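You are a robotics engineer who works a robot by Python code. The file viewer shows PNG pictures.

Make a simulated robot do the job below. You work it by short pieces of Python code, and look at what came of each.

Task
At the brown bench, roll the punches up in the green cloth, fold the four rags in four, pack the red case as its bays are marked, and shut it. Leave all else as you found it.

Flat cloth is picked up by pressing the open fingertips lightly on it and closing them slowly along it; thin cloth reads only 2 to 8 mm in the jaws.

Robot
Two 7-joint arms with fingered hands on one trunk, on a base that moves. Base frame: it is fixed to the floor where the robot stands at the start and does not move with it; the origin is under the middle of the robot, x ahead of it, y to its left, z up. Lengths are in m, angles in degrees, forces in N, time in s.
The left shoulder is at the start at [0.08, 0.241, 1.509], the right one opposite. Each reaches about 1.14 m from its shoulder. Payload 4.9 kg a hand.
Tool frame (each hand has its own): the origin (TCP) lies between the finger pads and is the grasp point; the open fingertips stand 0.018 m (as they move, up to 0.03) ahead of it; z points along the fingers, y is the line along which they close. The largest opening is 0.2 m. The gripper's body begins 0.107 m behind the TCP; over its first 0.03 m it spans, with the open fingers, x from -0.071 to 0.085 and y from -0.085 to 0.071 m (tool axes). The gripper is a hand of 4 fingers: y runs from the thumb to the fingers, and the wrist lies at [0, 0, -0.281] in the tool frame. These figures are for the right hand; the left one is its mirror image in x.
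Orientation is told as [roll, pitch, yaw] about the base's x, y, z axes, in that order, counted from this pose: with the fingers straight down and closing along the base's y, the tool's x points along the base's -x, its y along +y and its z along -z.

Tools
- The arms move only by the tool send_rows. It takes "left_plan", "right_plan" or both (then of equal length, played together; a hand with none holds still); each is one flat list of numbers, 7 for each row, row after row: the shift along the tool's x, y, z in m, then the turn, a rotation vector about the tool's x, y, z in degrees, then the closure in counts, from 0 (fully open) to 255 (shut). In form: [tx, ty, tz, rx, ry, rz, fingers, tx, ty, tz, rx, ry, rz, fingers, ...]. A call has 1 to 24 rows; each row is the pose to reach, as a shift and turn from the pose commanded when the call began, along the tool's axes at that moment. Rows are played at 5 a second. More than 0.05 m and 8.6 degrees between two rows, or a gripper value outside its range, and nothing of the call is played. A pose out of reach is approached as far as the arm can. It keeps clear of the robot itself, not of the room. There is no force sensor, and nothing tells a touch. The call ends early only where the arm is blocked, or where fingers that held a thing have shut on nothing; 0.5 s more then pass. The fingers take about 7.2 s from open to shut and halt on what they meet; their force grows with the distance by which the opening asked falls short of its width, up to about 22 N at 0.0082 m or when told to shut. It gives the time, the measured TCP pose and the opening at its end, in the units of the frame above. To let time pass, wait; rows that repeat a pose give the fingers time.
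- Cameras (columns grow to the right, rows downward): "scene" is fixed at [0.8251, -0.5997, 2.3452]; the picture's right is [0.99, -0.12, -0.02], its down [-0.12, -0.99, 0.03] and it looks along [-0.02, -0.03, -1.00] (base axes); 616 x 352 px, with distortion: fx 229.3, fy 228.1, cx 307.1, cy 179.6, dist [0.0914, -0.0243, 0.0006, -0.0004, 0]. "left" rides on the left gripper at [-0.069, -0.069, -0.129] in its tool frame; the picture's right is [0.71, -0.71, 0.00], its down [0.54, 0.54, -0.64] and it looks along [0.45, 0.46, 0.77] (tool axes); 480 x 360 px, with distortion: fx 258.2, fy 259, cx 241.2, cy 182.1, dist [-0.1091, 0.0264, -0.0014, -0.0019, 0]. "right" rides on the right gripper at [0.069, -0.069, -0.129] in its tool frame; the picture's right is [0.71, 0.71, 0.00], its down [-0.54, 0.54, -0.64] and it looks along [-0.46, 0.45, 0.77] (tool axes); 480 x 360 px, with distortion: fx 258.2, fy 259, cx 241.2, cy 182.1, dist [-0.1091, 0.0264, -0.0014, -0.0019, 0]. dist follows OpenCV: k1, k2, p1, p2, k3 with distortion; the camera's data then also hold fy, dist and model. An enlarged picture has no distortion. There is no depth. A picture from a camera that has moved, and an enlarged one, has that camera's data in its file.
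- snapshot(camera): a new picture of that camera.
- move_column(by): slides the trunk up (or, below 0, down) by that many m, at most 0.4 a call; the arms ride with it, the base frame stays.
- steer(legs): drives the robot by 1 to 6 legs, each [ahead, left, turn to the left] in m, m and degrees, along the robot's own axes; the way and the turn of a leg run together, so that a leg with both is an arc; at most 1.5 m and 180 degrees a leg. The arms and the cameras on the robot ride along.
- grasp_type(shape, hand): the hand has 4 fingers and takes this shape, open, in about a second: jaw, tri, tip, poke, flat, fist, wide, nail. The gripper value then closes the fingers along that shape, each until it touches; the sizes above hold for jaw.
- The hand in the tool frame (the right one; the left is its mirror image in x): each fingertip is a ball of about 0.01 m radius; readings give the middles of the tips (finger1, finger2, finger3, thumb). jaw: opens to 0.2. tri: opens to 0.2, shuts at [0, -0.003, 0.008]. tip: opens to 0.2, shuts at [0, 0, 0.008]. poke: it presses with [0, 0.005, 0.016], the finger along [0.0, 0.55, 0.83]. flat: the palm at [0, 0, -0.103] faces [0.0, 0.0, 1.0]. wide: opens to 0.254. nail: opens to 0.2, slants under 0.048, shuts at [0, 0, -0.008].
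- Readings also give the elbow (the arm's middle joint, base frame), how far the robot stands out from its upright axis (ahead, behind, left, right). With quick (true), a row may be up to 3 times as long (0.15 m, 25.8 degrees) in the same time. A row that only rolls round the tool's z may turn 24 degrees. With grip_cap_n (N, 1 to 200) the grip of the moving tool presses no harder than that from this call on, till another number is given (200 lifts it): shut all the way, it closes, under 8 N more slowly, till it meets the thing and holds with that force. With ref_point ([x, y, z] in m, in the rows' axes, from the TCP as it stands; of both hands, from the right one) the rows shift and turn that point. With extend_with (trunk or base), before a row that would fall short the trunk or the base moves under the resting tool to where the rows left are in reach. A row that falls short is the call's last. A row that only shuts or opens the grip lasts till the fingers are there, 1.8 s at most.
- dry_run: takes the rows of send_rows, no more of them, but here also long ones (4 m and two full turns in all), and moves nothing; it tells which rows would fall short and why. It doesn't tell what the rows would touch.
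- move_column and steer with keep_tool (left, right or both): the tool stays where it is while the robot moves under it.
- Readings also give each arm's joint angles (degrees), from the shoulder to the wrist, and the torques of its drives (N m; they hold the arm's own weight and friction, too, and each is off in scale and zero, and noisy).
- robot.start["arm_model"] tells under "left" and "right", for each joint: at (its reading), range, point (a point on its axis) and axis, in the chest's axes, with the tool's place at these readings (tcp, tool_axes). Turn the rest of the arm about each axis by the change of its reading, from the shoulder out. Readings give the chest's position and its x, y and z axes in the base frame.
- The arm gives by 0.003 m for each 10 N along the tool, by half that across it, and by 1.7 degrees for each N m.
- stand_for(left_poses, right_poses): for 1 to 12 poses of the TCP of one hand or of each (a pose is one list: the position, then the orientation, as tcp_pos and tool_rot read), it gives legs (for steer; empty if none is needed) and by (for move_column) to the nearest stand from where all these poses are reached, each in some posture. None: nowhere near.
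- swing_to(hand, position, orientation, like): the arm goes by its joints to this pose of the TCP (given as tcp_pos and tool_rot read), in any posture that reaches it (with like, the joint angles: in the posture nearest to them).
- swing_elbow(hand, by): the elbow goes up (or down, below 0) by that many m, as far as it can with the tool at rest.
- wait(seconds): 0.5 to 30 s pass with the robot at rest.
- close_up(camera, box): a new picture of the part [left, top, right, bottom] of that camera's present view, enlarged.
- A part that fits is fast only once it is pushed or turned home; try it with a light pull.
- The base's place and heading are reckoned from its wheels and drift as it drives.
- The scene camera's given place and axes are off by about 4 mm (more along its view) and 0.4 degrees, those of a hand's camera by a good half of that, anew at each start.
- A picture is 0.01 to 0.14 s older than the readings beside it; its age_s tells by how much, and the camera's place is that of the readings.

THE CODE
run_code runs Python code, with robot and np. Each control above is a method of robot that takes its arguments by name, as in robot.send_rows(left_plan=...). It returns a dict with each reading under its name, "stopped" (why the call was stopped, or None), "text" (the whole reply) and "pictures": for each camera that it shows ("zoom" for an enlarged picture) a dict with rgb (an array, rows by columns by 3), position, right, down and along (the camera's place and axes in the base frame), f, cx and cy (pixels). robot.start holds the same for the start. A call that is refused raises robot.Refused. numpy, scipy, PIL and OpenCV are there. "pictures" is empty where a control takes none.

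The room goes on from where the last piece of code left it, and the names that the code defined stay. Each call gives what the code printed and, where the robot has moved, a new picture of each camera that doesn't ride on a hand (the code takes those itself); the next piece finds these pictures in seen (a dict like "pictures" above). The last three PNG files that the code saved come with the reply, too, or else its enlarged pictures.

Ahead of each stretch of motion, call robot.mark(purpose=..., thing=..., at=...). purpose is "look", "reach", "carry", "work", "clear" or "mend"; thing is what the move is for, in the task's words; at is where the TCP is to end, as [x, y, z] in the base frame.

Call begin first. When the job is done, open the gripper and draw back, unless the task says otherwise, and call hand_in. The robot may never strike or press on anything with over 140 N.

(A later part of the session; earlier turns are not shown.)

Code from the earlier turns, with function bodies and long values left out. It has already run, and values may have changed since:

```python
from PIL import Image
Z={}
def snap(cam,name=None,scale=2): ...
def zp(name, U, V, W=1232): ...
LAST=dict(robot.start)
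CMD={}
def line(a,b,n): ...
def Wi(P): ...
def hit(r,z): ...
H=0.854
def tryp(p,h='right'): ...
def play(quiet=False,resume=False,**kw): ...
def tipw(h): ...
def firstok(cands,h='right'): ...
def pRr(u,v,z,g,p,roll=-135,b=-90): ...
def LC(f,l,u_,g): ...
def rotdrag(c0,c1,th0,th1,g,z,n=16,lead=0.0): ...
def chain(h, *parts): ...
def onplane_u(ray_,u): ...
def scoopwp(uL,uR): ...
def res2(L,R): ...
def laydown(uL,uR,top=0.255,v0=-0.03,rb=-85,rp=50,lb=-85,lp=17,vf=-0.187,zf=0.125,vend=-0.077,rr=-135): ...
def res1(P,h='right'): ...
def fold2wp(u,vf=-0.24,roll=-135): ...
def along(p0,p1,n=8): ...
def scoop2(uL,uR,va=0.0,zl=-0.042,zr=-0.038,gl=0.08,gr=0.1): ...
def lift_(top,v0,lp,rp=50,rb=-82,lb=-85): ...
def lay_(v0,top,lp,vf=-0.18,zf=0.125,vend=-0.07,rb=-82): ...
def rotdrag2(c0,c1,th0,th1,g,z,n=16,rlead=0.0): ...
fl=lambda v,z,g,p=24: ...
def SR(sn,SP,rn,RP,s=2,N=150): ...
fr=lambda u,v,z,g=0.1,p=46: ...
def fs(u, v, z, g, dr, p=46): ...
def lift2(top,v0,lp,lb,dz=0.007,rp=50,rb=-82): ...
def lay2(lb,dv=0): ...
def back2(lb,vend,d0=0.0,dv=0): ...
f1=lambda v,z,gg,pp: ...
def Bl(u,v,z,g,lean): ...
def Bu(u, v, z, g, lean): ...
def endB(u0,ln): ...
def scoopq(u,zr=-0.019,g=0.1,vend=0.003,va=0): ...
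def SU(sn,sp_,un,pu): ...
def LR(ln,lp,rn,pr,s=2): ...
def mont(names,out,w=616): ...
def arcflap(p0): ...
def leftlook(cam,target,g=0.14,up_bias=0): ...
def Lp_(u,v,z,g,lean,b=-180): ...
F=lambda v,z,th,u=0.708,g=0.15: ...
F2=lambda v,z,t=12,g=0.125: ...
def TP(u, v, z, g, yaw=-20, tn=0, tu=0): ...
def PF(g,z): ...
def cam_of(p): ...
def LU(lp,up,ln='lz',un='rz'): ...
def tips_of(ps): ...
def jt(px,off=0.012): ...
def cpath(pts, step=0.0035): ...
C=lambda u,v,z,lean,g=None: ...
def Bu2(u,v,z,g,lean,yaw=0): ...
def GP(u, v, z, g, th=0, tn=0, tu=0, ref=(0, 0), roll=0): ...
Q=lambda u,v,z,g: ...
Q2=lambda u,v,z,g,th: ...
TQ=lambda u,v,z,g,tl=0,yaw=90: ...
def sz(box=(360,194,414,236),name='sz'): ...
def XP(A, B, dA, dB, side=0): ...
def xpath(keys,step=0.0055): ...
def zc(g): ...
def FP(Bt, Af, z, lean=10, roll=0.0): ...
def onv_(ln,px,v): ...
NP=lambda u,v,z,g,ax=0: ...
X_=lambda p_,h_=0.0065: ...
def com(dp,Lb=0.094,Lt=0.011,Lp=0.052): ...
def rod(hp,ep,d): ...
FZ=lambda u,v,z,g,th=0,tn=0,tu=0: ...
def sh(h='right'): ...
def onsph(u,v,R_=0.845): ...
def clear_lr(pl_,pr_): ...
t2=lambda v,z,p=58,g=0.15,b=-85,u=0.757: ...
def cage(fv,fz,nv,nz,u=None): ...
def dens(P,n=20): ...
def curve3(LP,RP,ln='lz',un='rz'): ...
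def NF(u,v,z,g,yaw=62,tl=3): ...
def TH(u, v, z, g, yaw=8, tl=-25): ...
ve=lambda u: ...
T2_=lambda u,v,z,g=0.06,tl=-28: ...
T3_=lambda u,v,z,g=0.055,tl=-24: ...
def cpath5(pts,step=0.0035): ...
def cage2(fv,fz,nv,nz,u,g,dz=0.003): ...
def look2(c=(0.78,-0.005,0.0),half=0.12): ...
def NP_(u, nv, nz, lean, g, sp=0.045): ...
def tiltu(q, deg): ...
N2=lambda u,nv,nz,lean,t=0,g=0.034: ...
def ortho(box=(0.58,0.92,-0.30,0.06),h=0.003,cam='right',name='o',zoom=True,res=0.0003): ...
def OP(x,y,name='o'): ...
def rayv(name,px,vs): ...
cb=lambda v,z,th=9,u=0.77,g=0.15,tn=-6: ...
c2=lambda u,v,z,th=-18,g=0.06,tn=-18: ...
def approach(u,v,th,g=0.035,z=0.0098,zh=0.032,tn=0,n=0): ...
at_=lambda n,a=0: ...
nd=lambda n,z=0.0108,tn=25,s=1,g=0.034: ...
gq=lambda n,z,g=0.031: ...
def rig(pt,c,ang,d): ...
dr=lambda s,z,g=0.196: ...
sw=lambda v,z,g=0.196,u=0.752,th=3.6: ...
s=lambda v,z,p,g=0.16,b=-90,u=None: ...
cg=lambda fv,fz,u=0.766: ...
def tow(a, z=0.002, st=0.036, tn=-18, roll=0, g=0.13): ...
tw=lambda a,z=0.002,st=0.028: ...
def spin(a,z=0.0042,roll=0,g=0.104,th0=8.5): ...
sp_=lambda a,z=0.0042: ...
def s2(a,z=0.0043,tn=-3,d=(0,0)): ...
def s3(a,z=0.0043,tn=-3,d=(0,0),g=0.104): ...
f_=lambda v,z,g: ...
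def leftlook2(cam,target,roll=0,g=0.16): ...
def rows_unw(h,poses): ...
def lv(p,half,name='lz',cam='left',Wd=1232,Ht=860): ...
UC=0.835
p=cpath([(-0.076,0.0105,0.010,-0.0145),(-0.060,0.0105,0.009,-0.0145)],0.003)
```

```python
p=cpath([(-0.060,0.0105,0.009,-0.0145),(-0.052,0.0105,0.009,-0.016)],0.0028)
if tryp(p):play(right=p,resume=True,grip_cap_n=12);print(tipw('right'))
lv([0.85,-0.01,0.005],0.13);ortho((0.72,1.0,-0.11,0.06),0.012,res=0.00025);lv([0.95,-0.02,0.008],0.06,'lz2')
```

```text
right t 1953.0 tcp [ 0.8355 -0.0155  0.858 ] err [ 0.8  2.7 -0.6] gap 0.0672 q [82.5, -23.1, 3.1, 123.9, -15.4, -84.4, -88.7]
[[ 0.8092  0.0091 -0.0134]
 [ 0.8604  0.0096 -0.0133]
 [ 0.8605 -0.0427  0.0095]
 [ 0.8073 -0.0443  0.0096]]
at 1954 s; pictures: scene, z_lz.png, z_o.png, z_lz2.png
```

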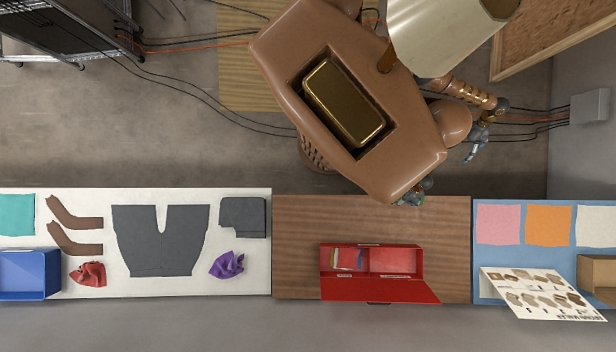

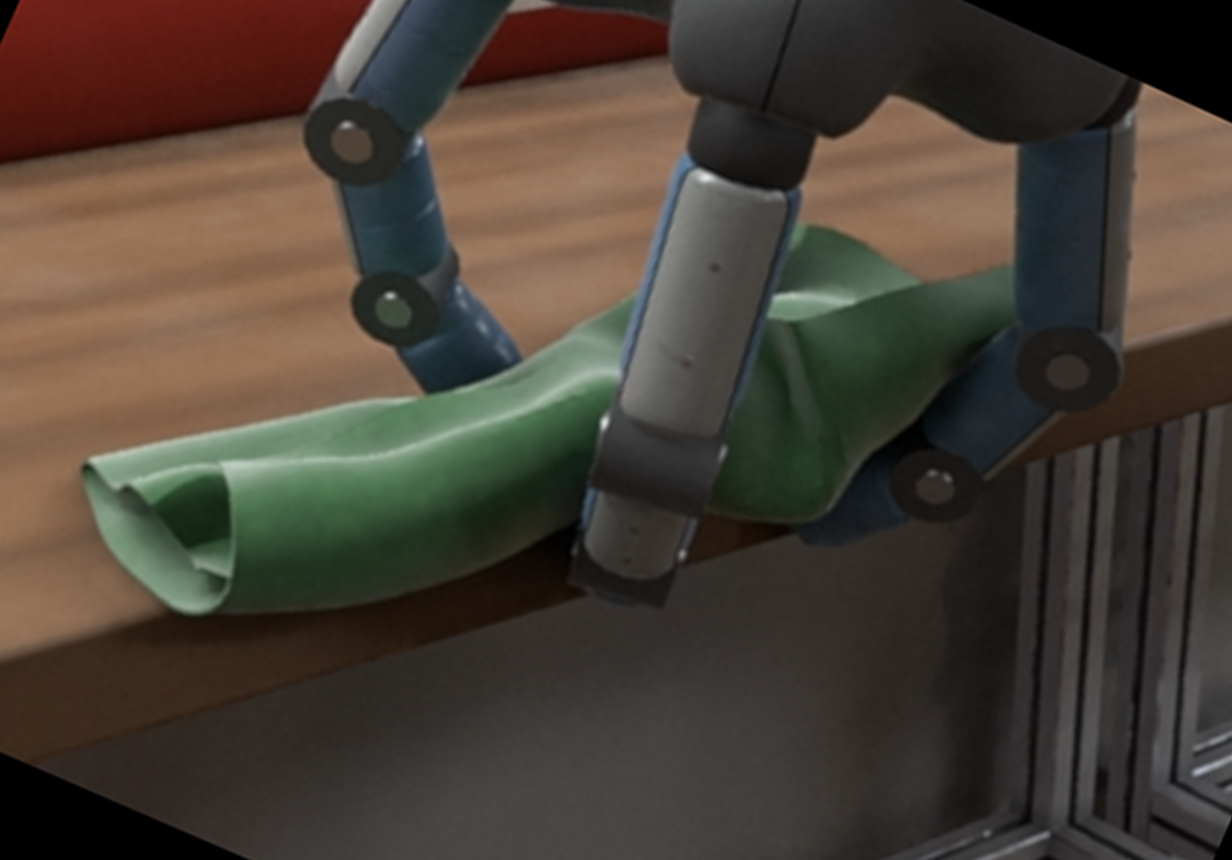

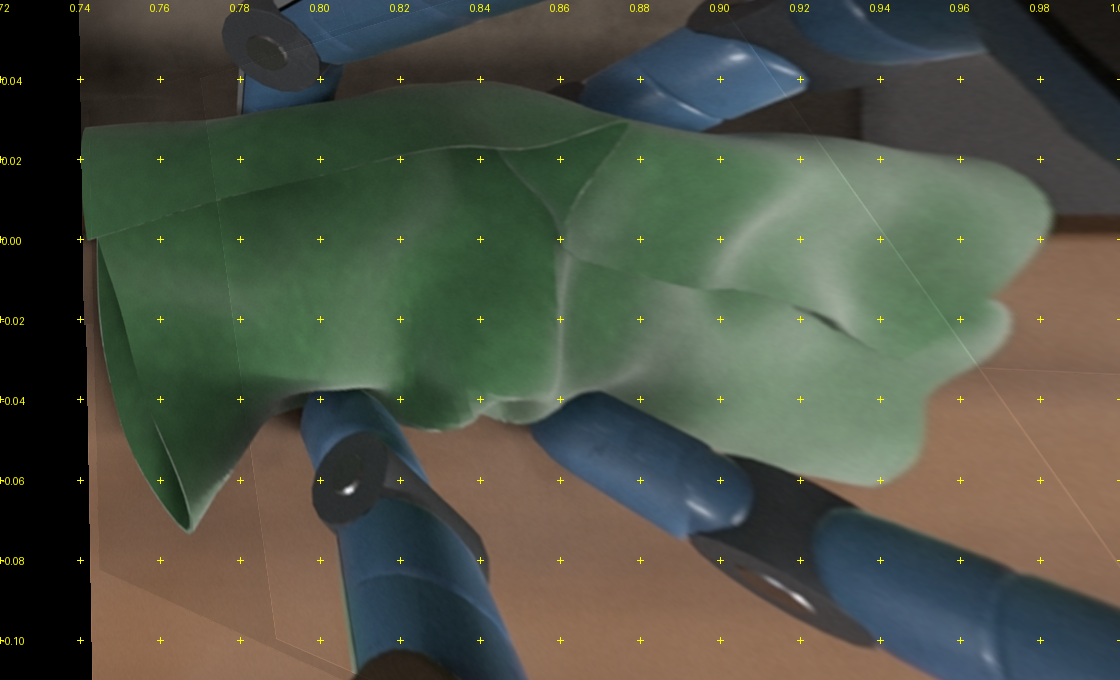

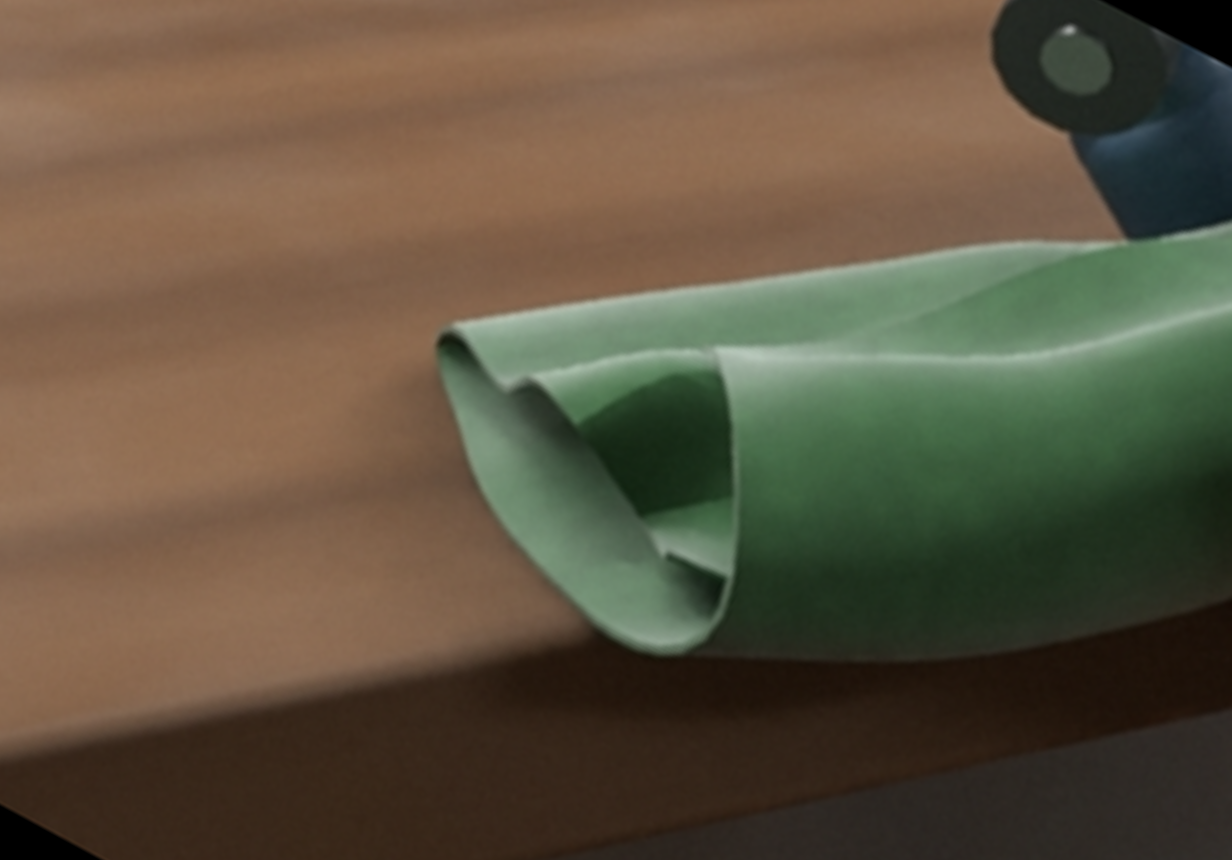

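```python
def piv(lean,sp,nv=0.009,nz=-0.0145,u=None):
    L=np.radians(lean);return cage(nv-sp*np.cos(L),nz+sp*np.sin(L),nv,nz,u)
wp=[(piv(24,0.0665),2),(piv(35,0.0665),2),(piv(50,0.0655),3)]
p=firstok([wp]);print(clear_lr(CMD['left'],p))
robot.mark(purpose='reach',thing='punch roll: pinch it through all layers',at=list(map(float,piv(50,0.04)[0])))
play(right=p,resume=True,grip_cap_n=12);print(tipw('right'))
lv([0.84,-0.0,0.01],0.12);snap('right','r');lv([0.80,0.0,0.01],0.08,'rz','right')
```

```text
cand 0 7
0.11285847134387927
right t 1955.5 tcp [ 0.8349 -0.0046  0.8687] err [ 0.   1.3 -1. ] gap 0.0738 q [78.5, -32.2, -6.9, 120.1, -49.4, -65.8, -64.3]
[[ 0.8033  0.0122 -0.017 ]
 [ 0.8653  0.0121 -0.016 ]
 [ 0.8679 -0.0319  0.034 ]
 [ 0.802  -0.0321  0.034 ]]
at 1956 s; pictures: scene, z_lz.png, s_r.png, z_rz.png
```

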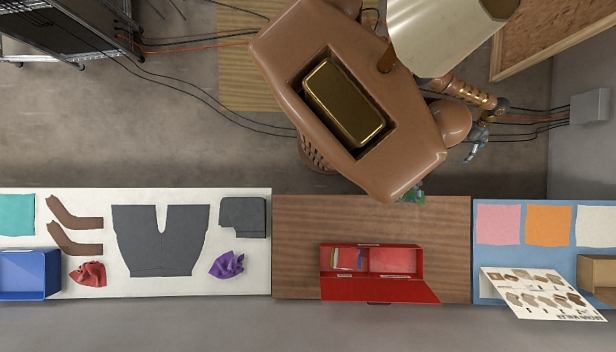

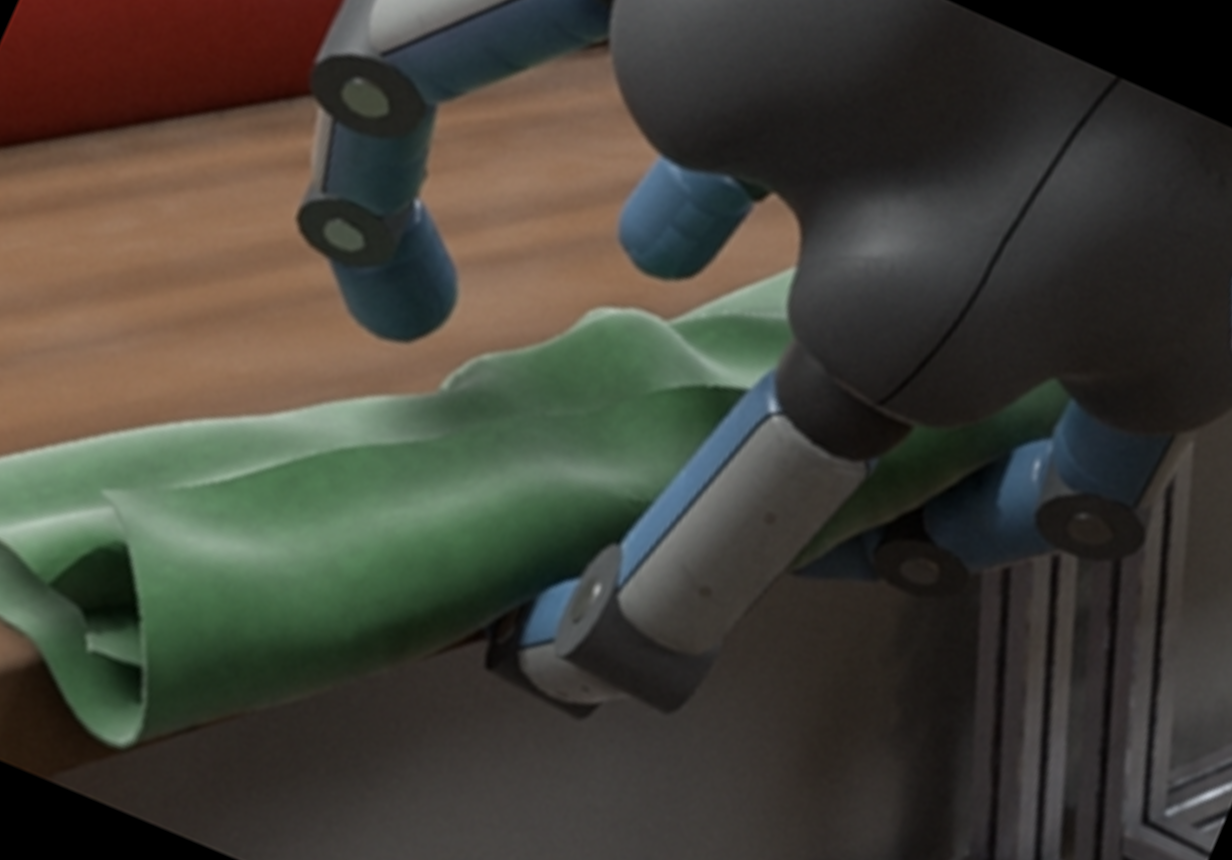

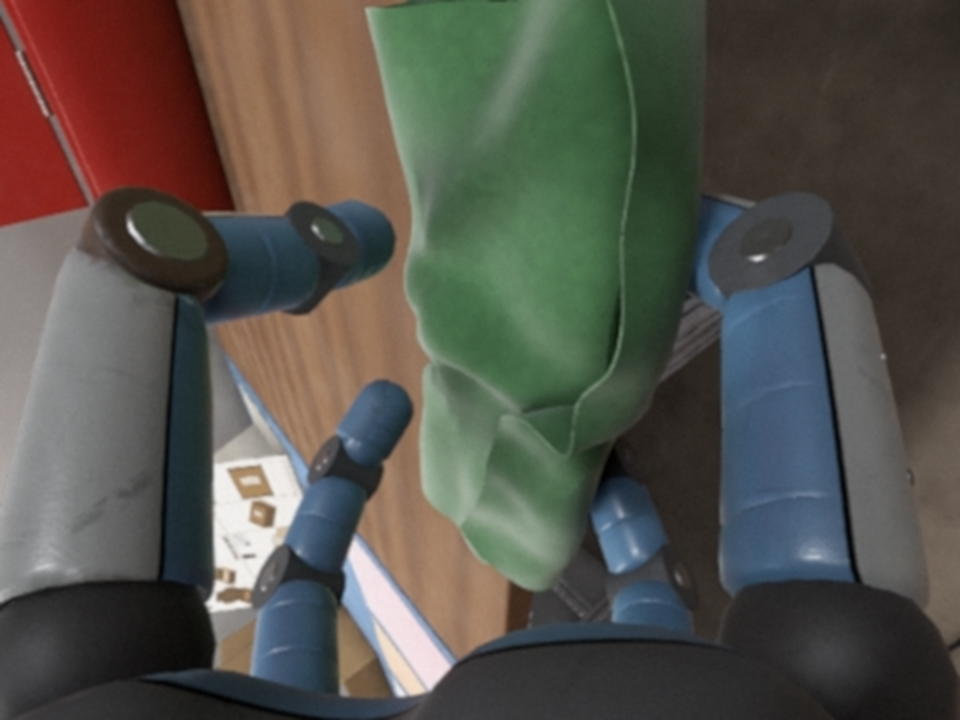

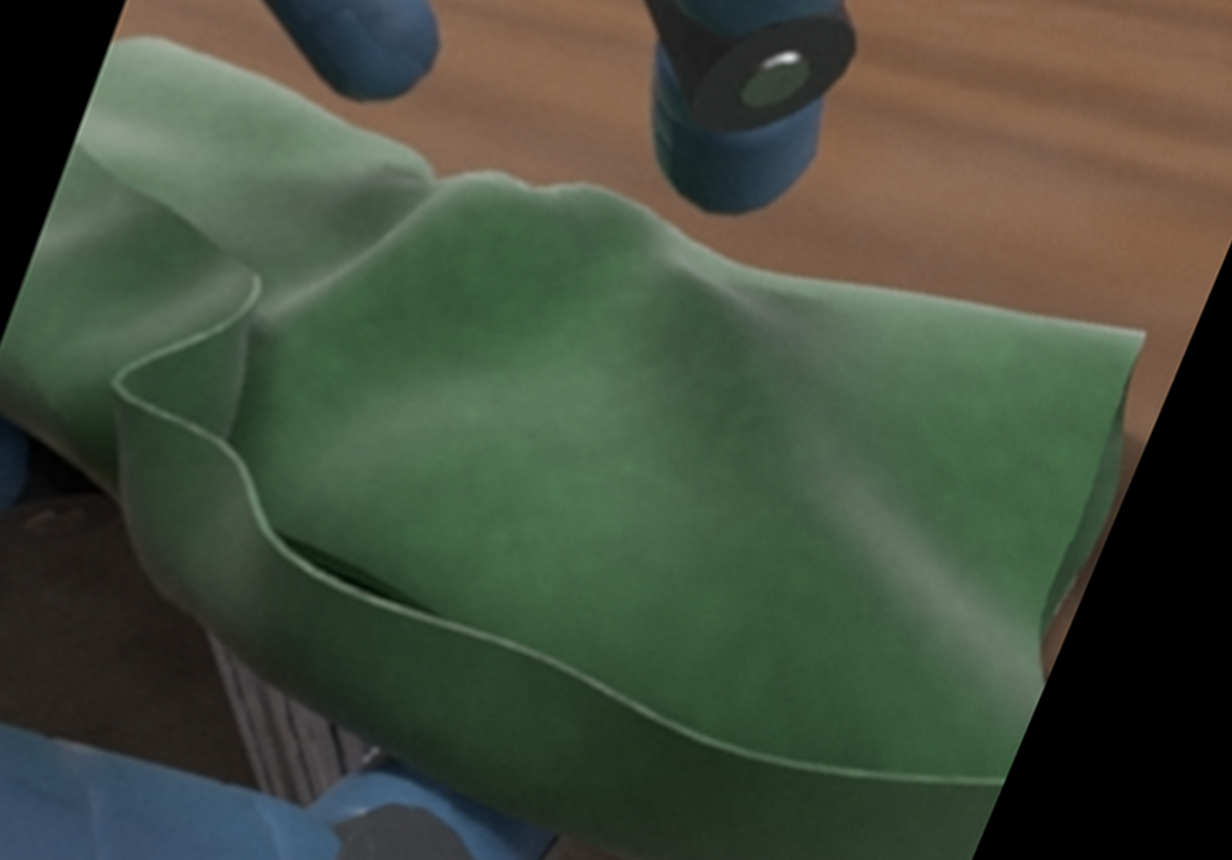

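```python
def PC(v,z,lean,g=0.0,u=None):return pRr(UC if u is None else u,v,z,g,90-lean,-135,-90)
p=line(CMD['right'],piv(57,0.047,0.0095,-0.0145),6)
if tryp(p):
    play(right=p,resume=True,grip_cap_n=14);print(tipw('right'))
    a=CMD['right'];p=line([a[0],a[1],255],PC(-0.002,0.014,57),6)+[PC(-0.002,0.014,57)]
    play(right=p,resume=True,grip_cap_n=22);print(tipw('right'))
    lv([0.84,-0.0,0.01],0.12);snap('right','r');lv([0.81,0.0,0.01],0.08,'rz','right')
```

```text
right t 1957.6 tcp [0.8349 0.0052 0.8628] err [ 0.1  1.8 -0.8] gap 0.0489 q [77.6, -33.1, -9.8, 115.4, -61.8, -63.8, -53.8]
[[ 0.8159  0.0122 -0.0118]
 [ 0.8531  0.0123 -0.0112]
 [ 0.8534 -0.0092  0.0216]
 [ 0.8153 -0.0113  0.023 ]]
right t 1959.6 tcp [0.837  0.0108 0.87  ] err [ 2.7  5.9 -2.4] gap 0.0153 q [77.3, -33.6, -10.0, 117.0, -60.9, -64.3, -55.1]
[[ 0.8214  0.0125 -0.0066]
 [ 0.8505  0.0115 -0.0067]
 [ 0.8535 -0.0041  0.0247]
 [ 0.8249 -0.0043  0.0216]]
at 1961 s; pictures: scene, z_lz.png, s_r.png, z_rz.png
```

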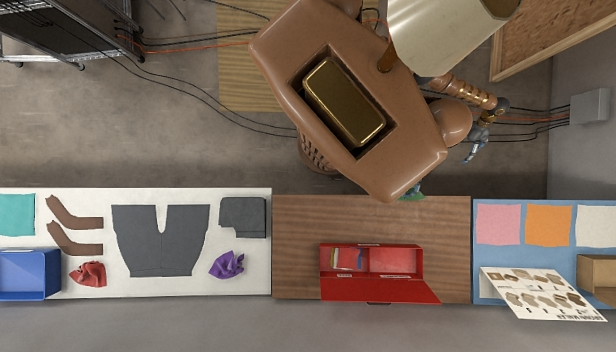

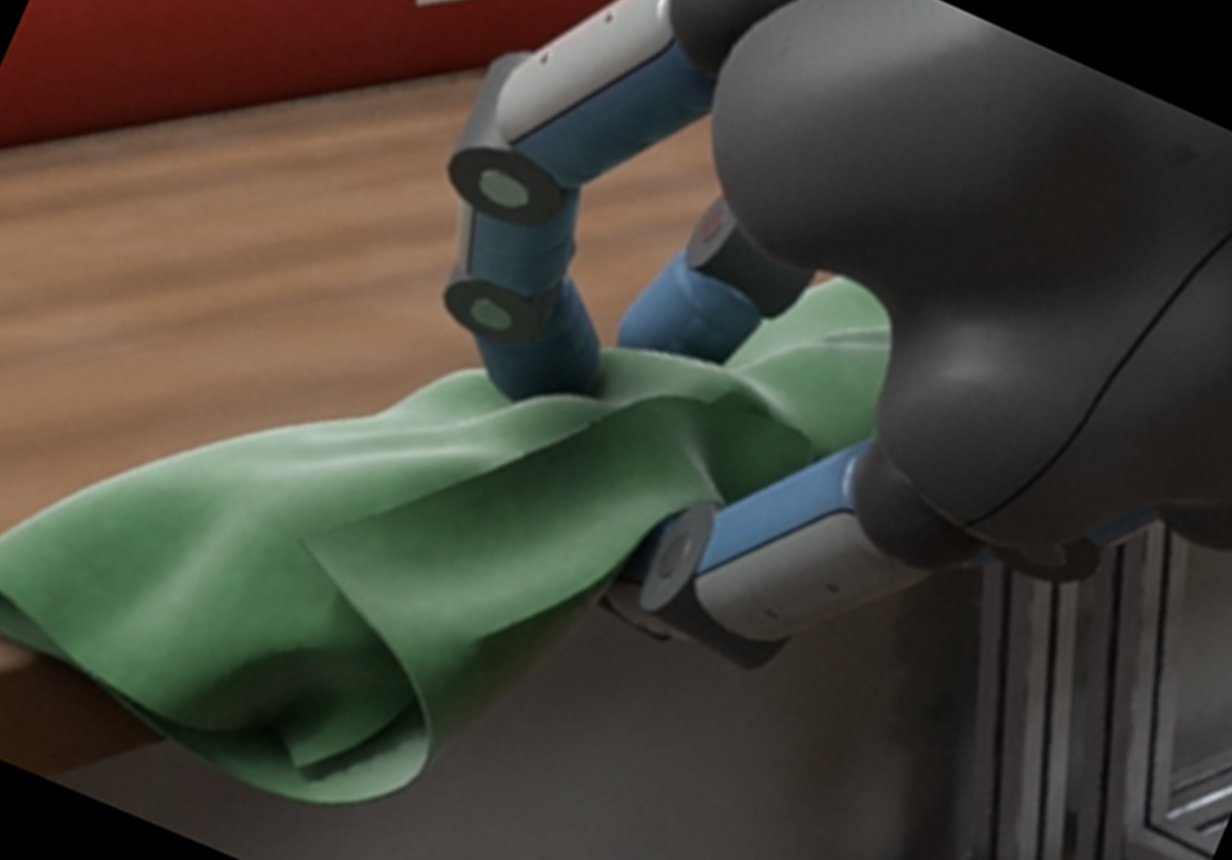

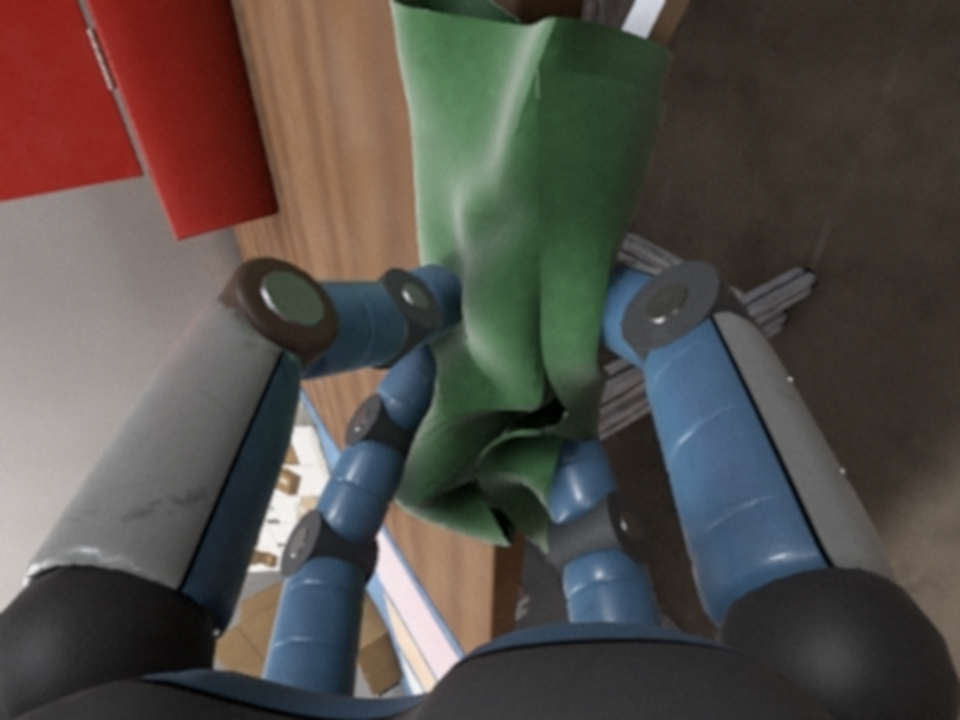

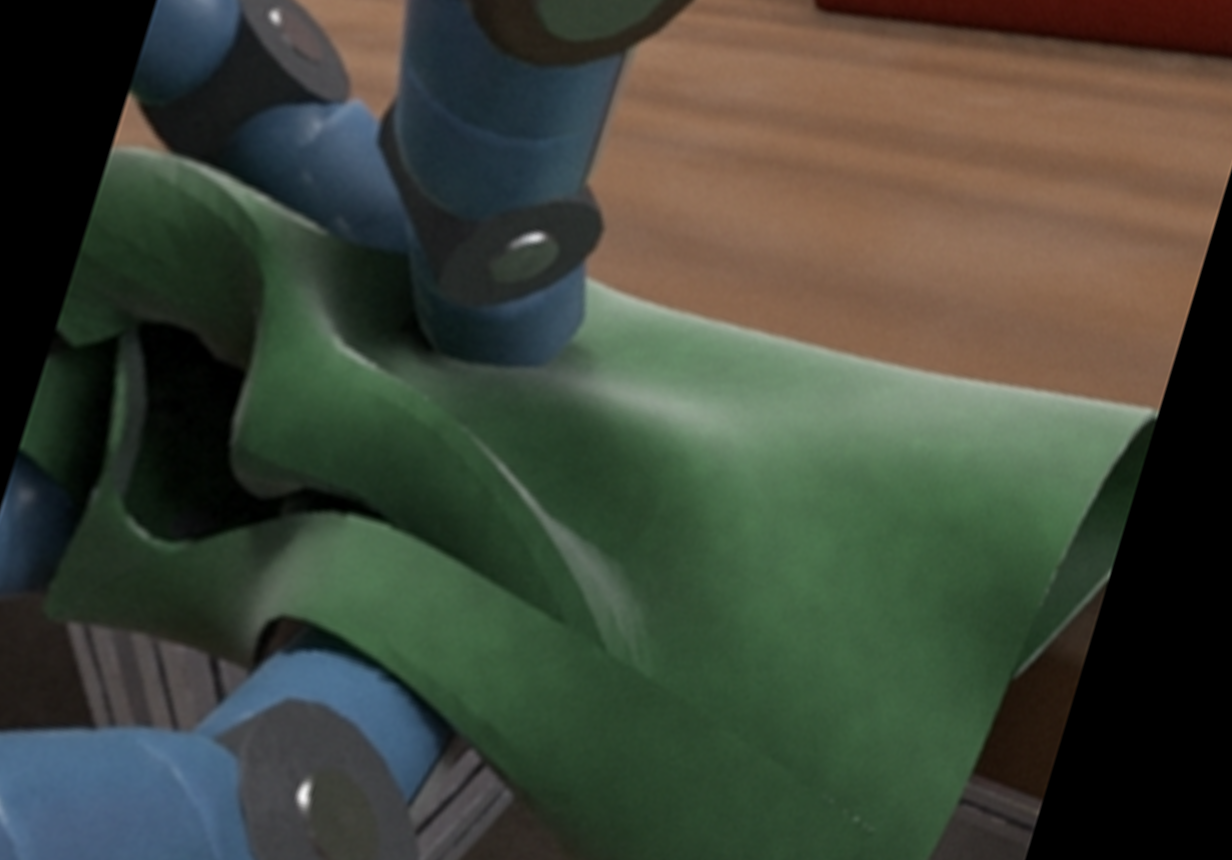

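```python
z=robot.close_up(camera='right',box=[260,0,380,90])['pictures']['zoom'];Z['rz']=z;Image.fromarray(z['rgb']).resize((1232,924),Image.LANCZOS).save('z_rz.png')
lv([0.93,0.01,0.0],0.09);sz((380,185,440,223));print(cam_of(CMD['right']))
```

```text
(array([0.737, 0.113, 0.089]), array([ 0.64, -0.65, -0.41]))
at 1962 s; pictures: z_rz.png, z_lz.png, z_sz.png
```

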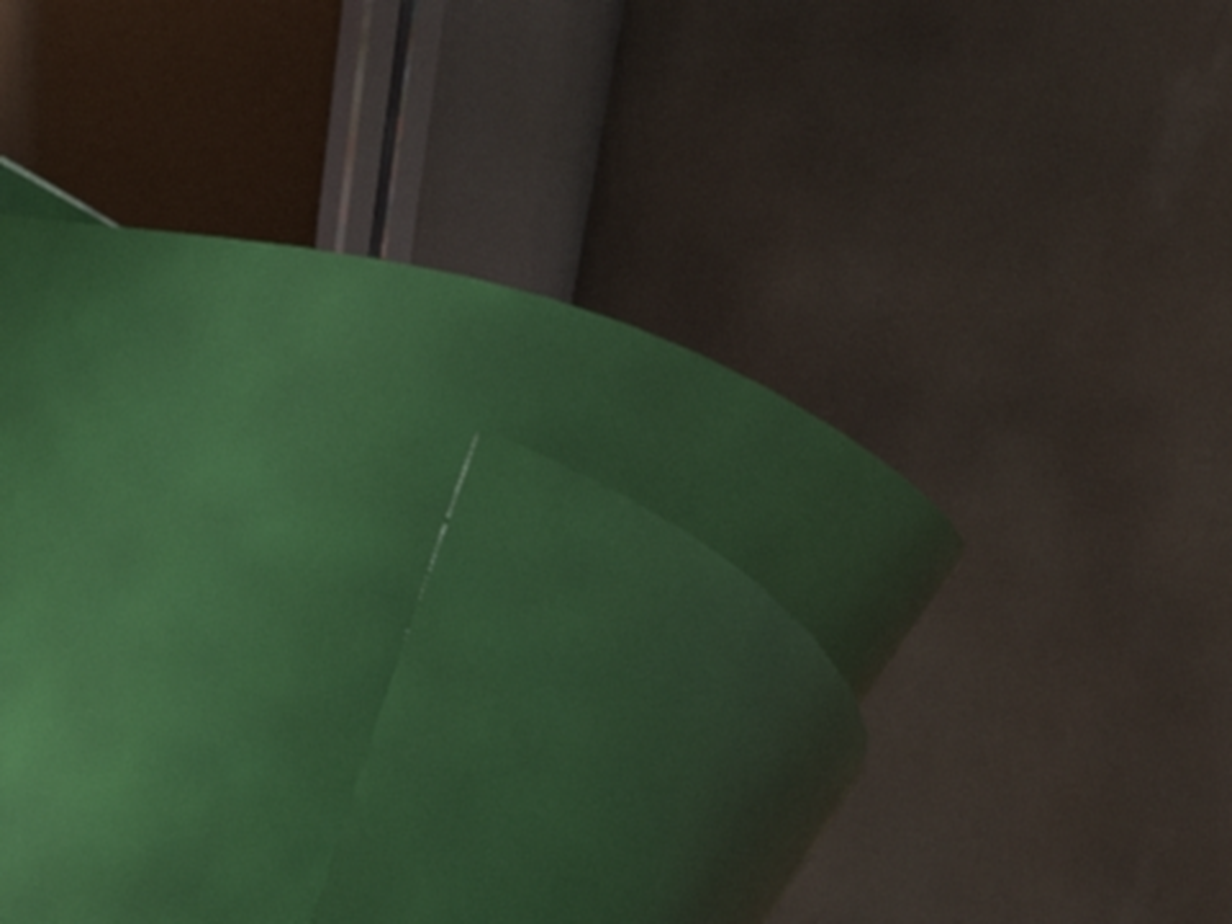

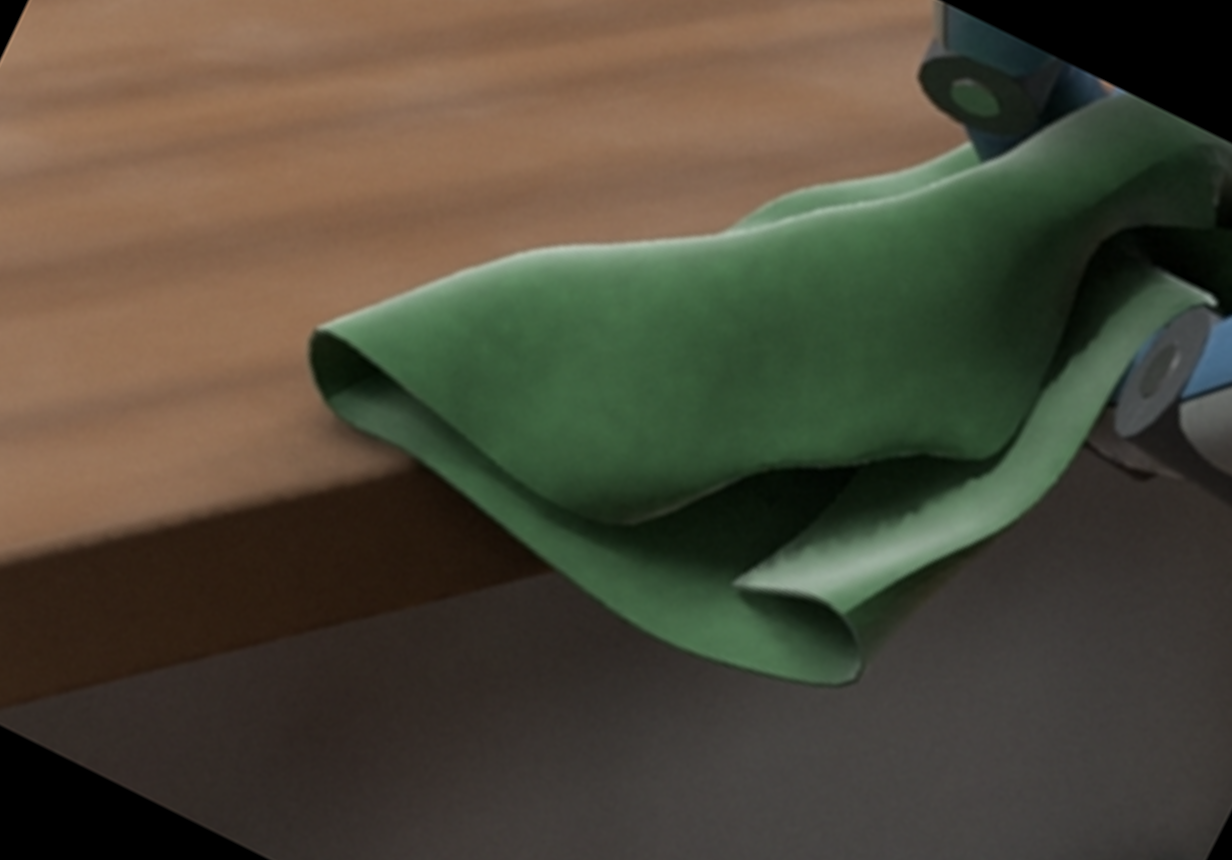

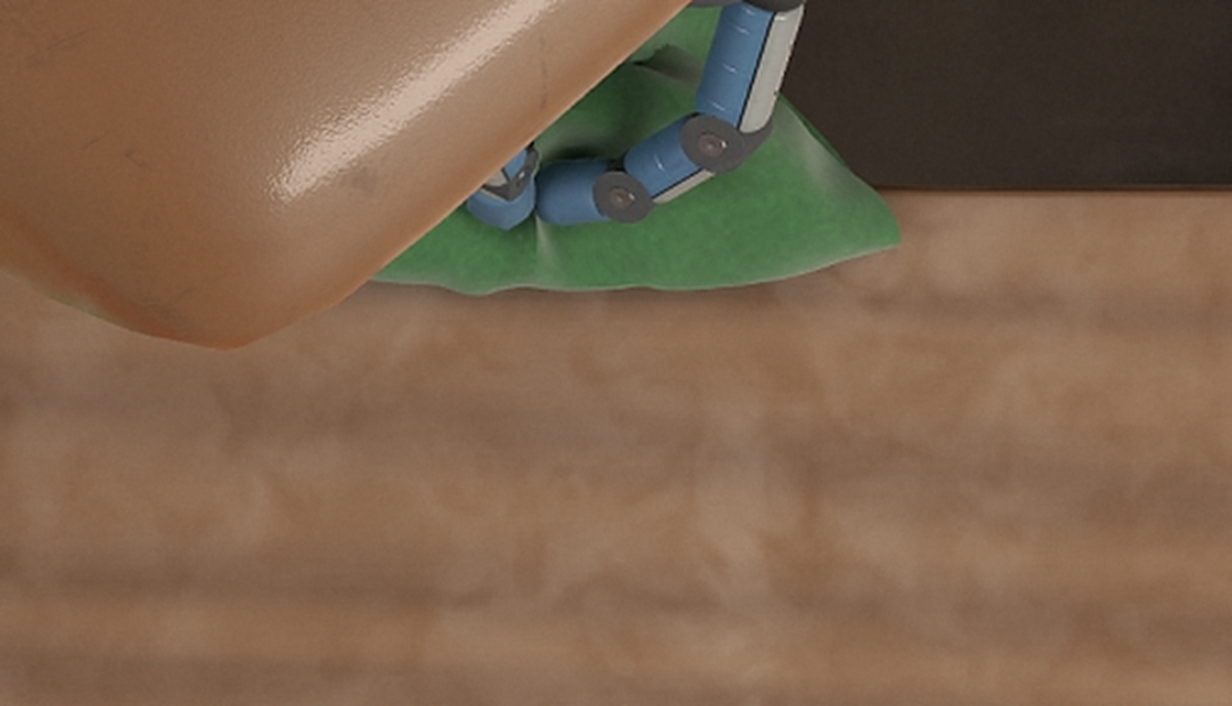

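```python
snap('right','r');snap('left','l');sz((290,130,470,233));print(tipw('right'),LAST['right_finger_gap'])
```

```text
[[ 0.8214  0.0125 -0.0066]
 [ 0.8505  0.0115 -0.0067]
 [ 0.8535 -0.0041  0.0247]
 [ 0.8249 -0.0043  0.0216]] 0.0153
at 1962 s; pictures: s_r.png, s_l.png, z_sz.png
```

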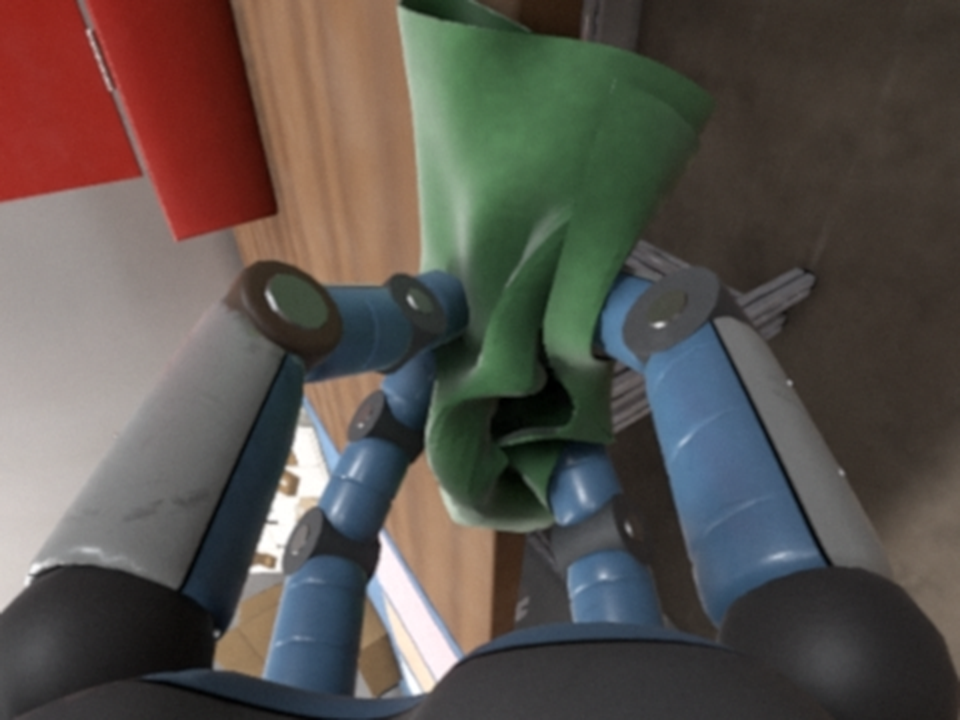

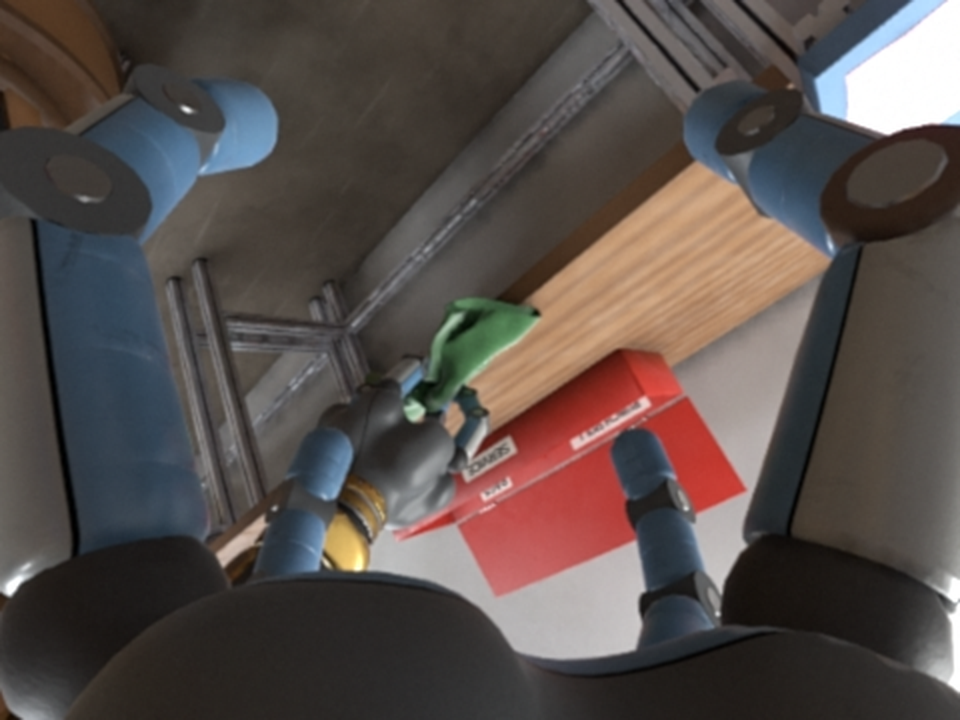

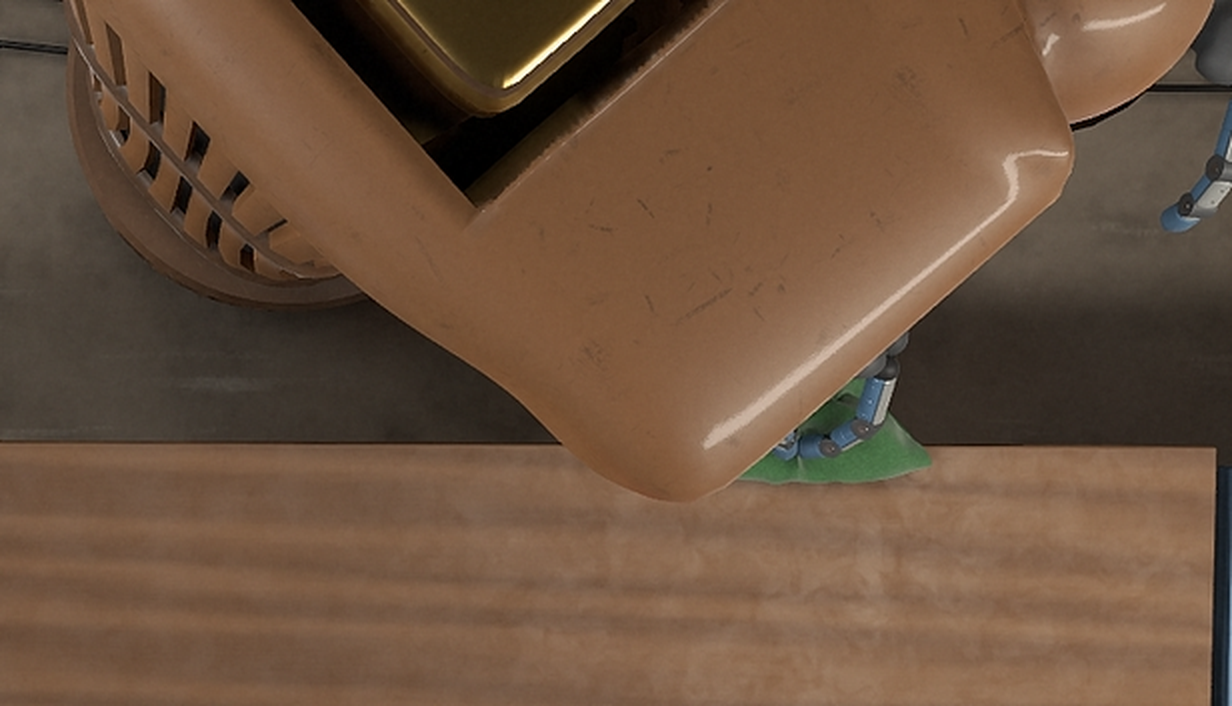

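```python
def floorview(cam,name,box=(0.0,1.3,-0.75,0.45),res=0.0011,gain=2.2):
    ortho(box,-H,cam,name,res=res)
    im=np.array(Image.open(f'z_{name}.png')).astype(float);Image.fromarray(np.clip(im*gain,0,255).astype('u1')).save(f'z_{name}.png')
for nm,bx in [('a',(40,0,220,135)),('b',(150,0,330,135)),('c',(60,90,240,225))]:
    z=robot.close_up(camera='left',box=list(bx))['pictures']['zoom'];Z[nm]=z
    Image.fromarray(np.clip(z['rgb']*2.0,0,255).astype('u1')).resize((1000,750),Image.LANCZOS).save(f'z_{nm}.png')
    print(nm,[(Wi(hit(zp(nm,x,y,1000),0.0))[:2]).round(2).tolist() for x,y in [(0,0),(1000,0),(1000,750),(0,750)]])
```

```text
a [[0.61, 0.23], [0.99, -0.33], [0.21, -1.07], [-0.11, 0.1]]
b [[0.8, -0.08], [1.33, -0.86], [0.65, -2.7], [0.05, -0.48]]
c [[0.25, 0.06], [0.65, -0.82], [-2.23, -3.95], [-1.26, -0.31]]
at 1962 s; pictures: z_a.png, z_b.png, z_c.png
```

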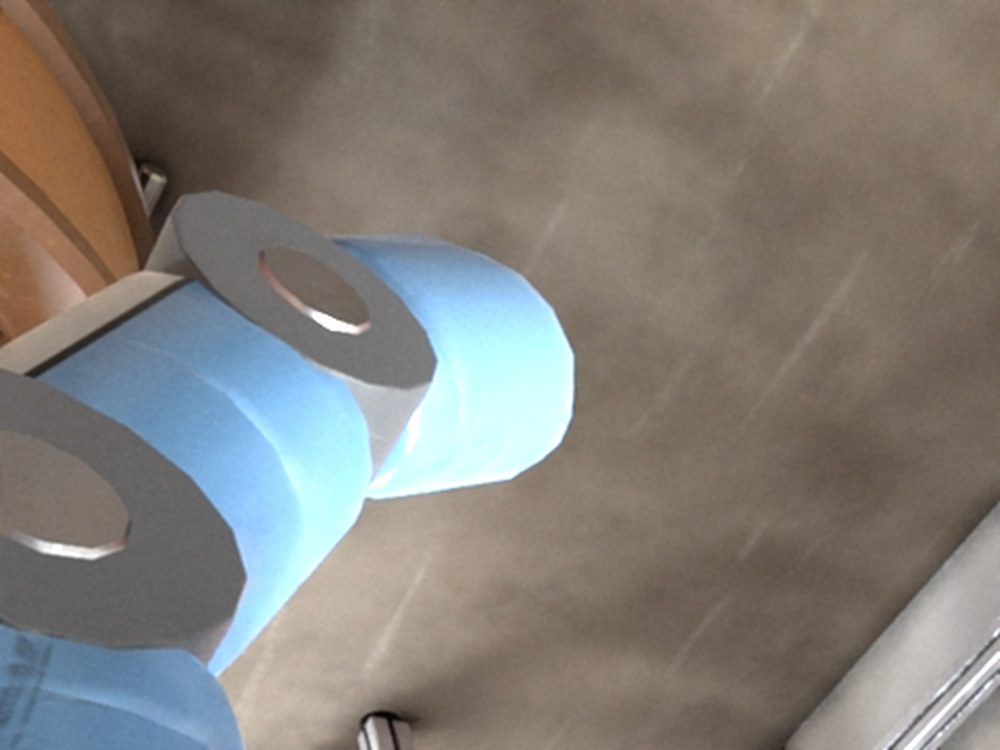

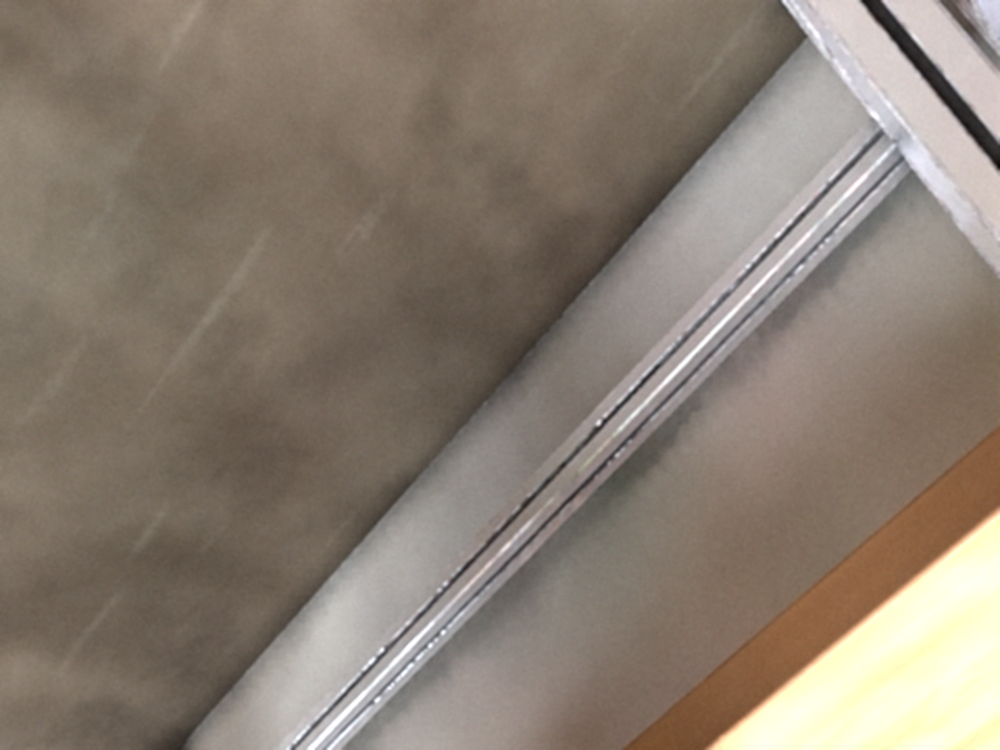

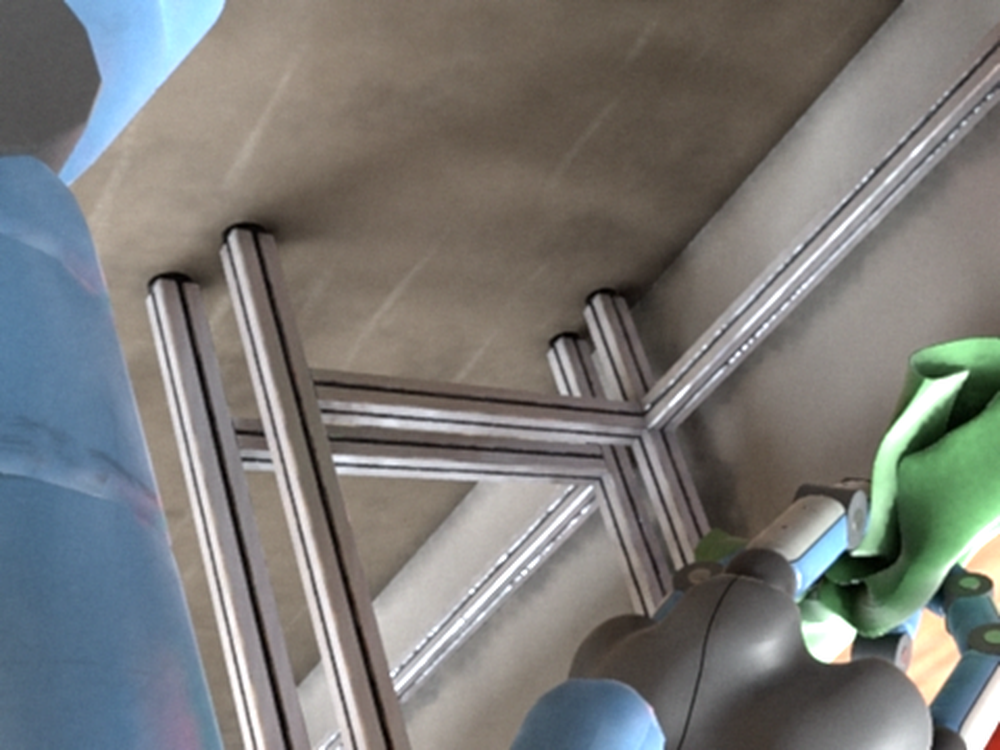

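```python
wp=[(PC(0.003,0.022,57),1),(PC(0.001,0.034,56),1),(PC(-0.015,0.051,54),2),(PC(-0.045,0.062,50),3),(PC(-0.085,0.066,47),3),(PC(-0.115,0.066,45),3)]
p=firstok([wp]);print(clear_lr(CMD['left'],p))
robot.mark(purpose='mend',thing='green cloth with the punches: bring it in over the bench',at=list(map(float,p[-1][0])))
play(right=p,resume=True,grip_cap_n=22);print(tipw('right'))
lv([0.84,-0.10,0.03],0.15);snap('right','r');lv([0.80,-0.11,0.03],0.12,'rz','right')
```

```text
cand 0 13
0.09482425558829963
right t 1964.9 tcp [ 0.8344 -0.109   0.9242] err [-0.6  0.4 -1.5] gap 0.0129 q [81.3, -22.6, 4.4, 124.6, -31.5, -71.2, -85.6]
[[ 0.8244 -0.1016  0.0501]
 [ 0.8433 -0.1068  0.0481]
 [ 0.8417 -0.1202  0.0772]
 [ 0.8244 -0.1217  0.0732]]
at 1965 s; pictures: scene, z_lz.png, s_r.png, z_rz.png
```

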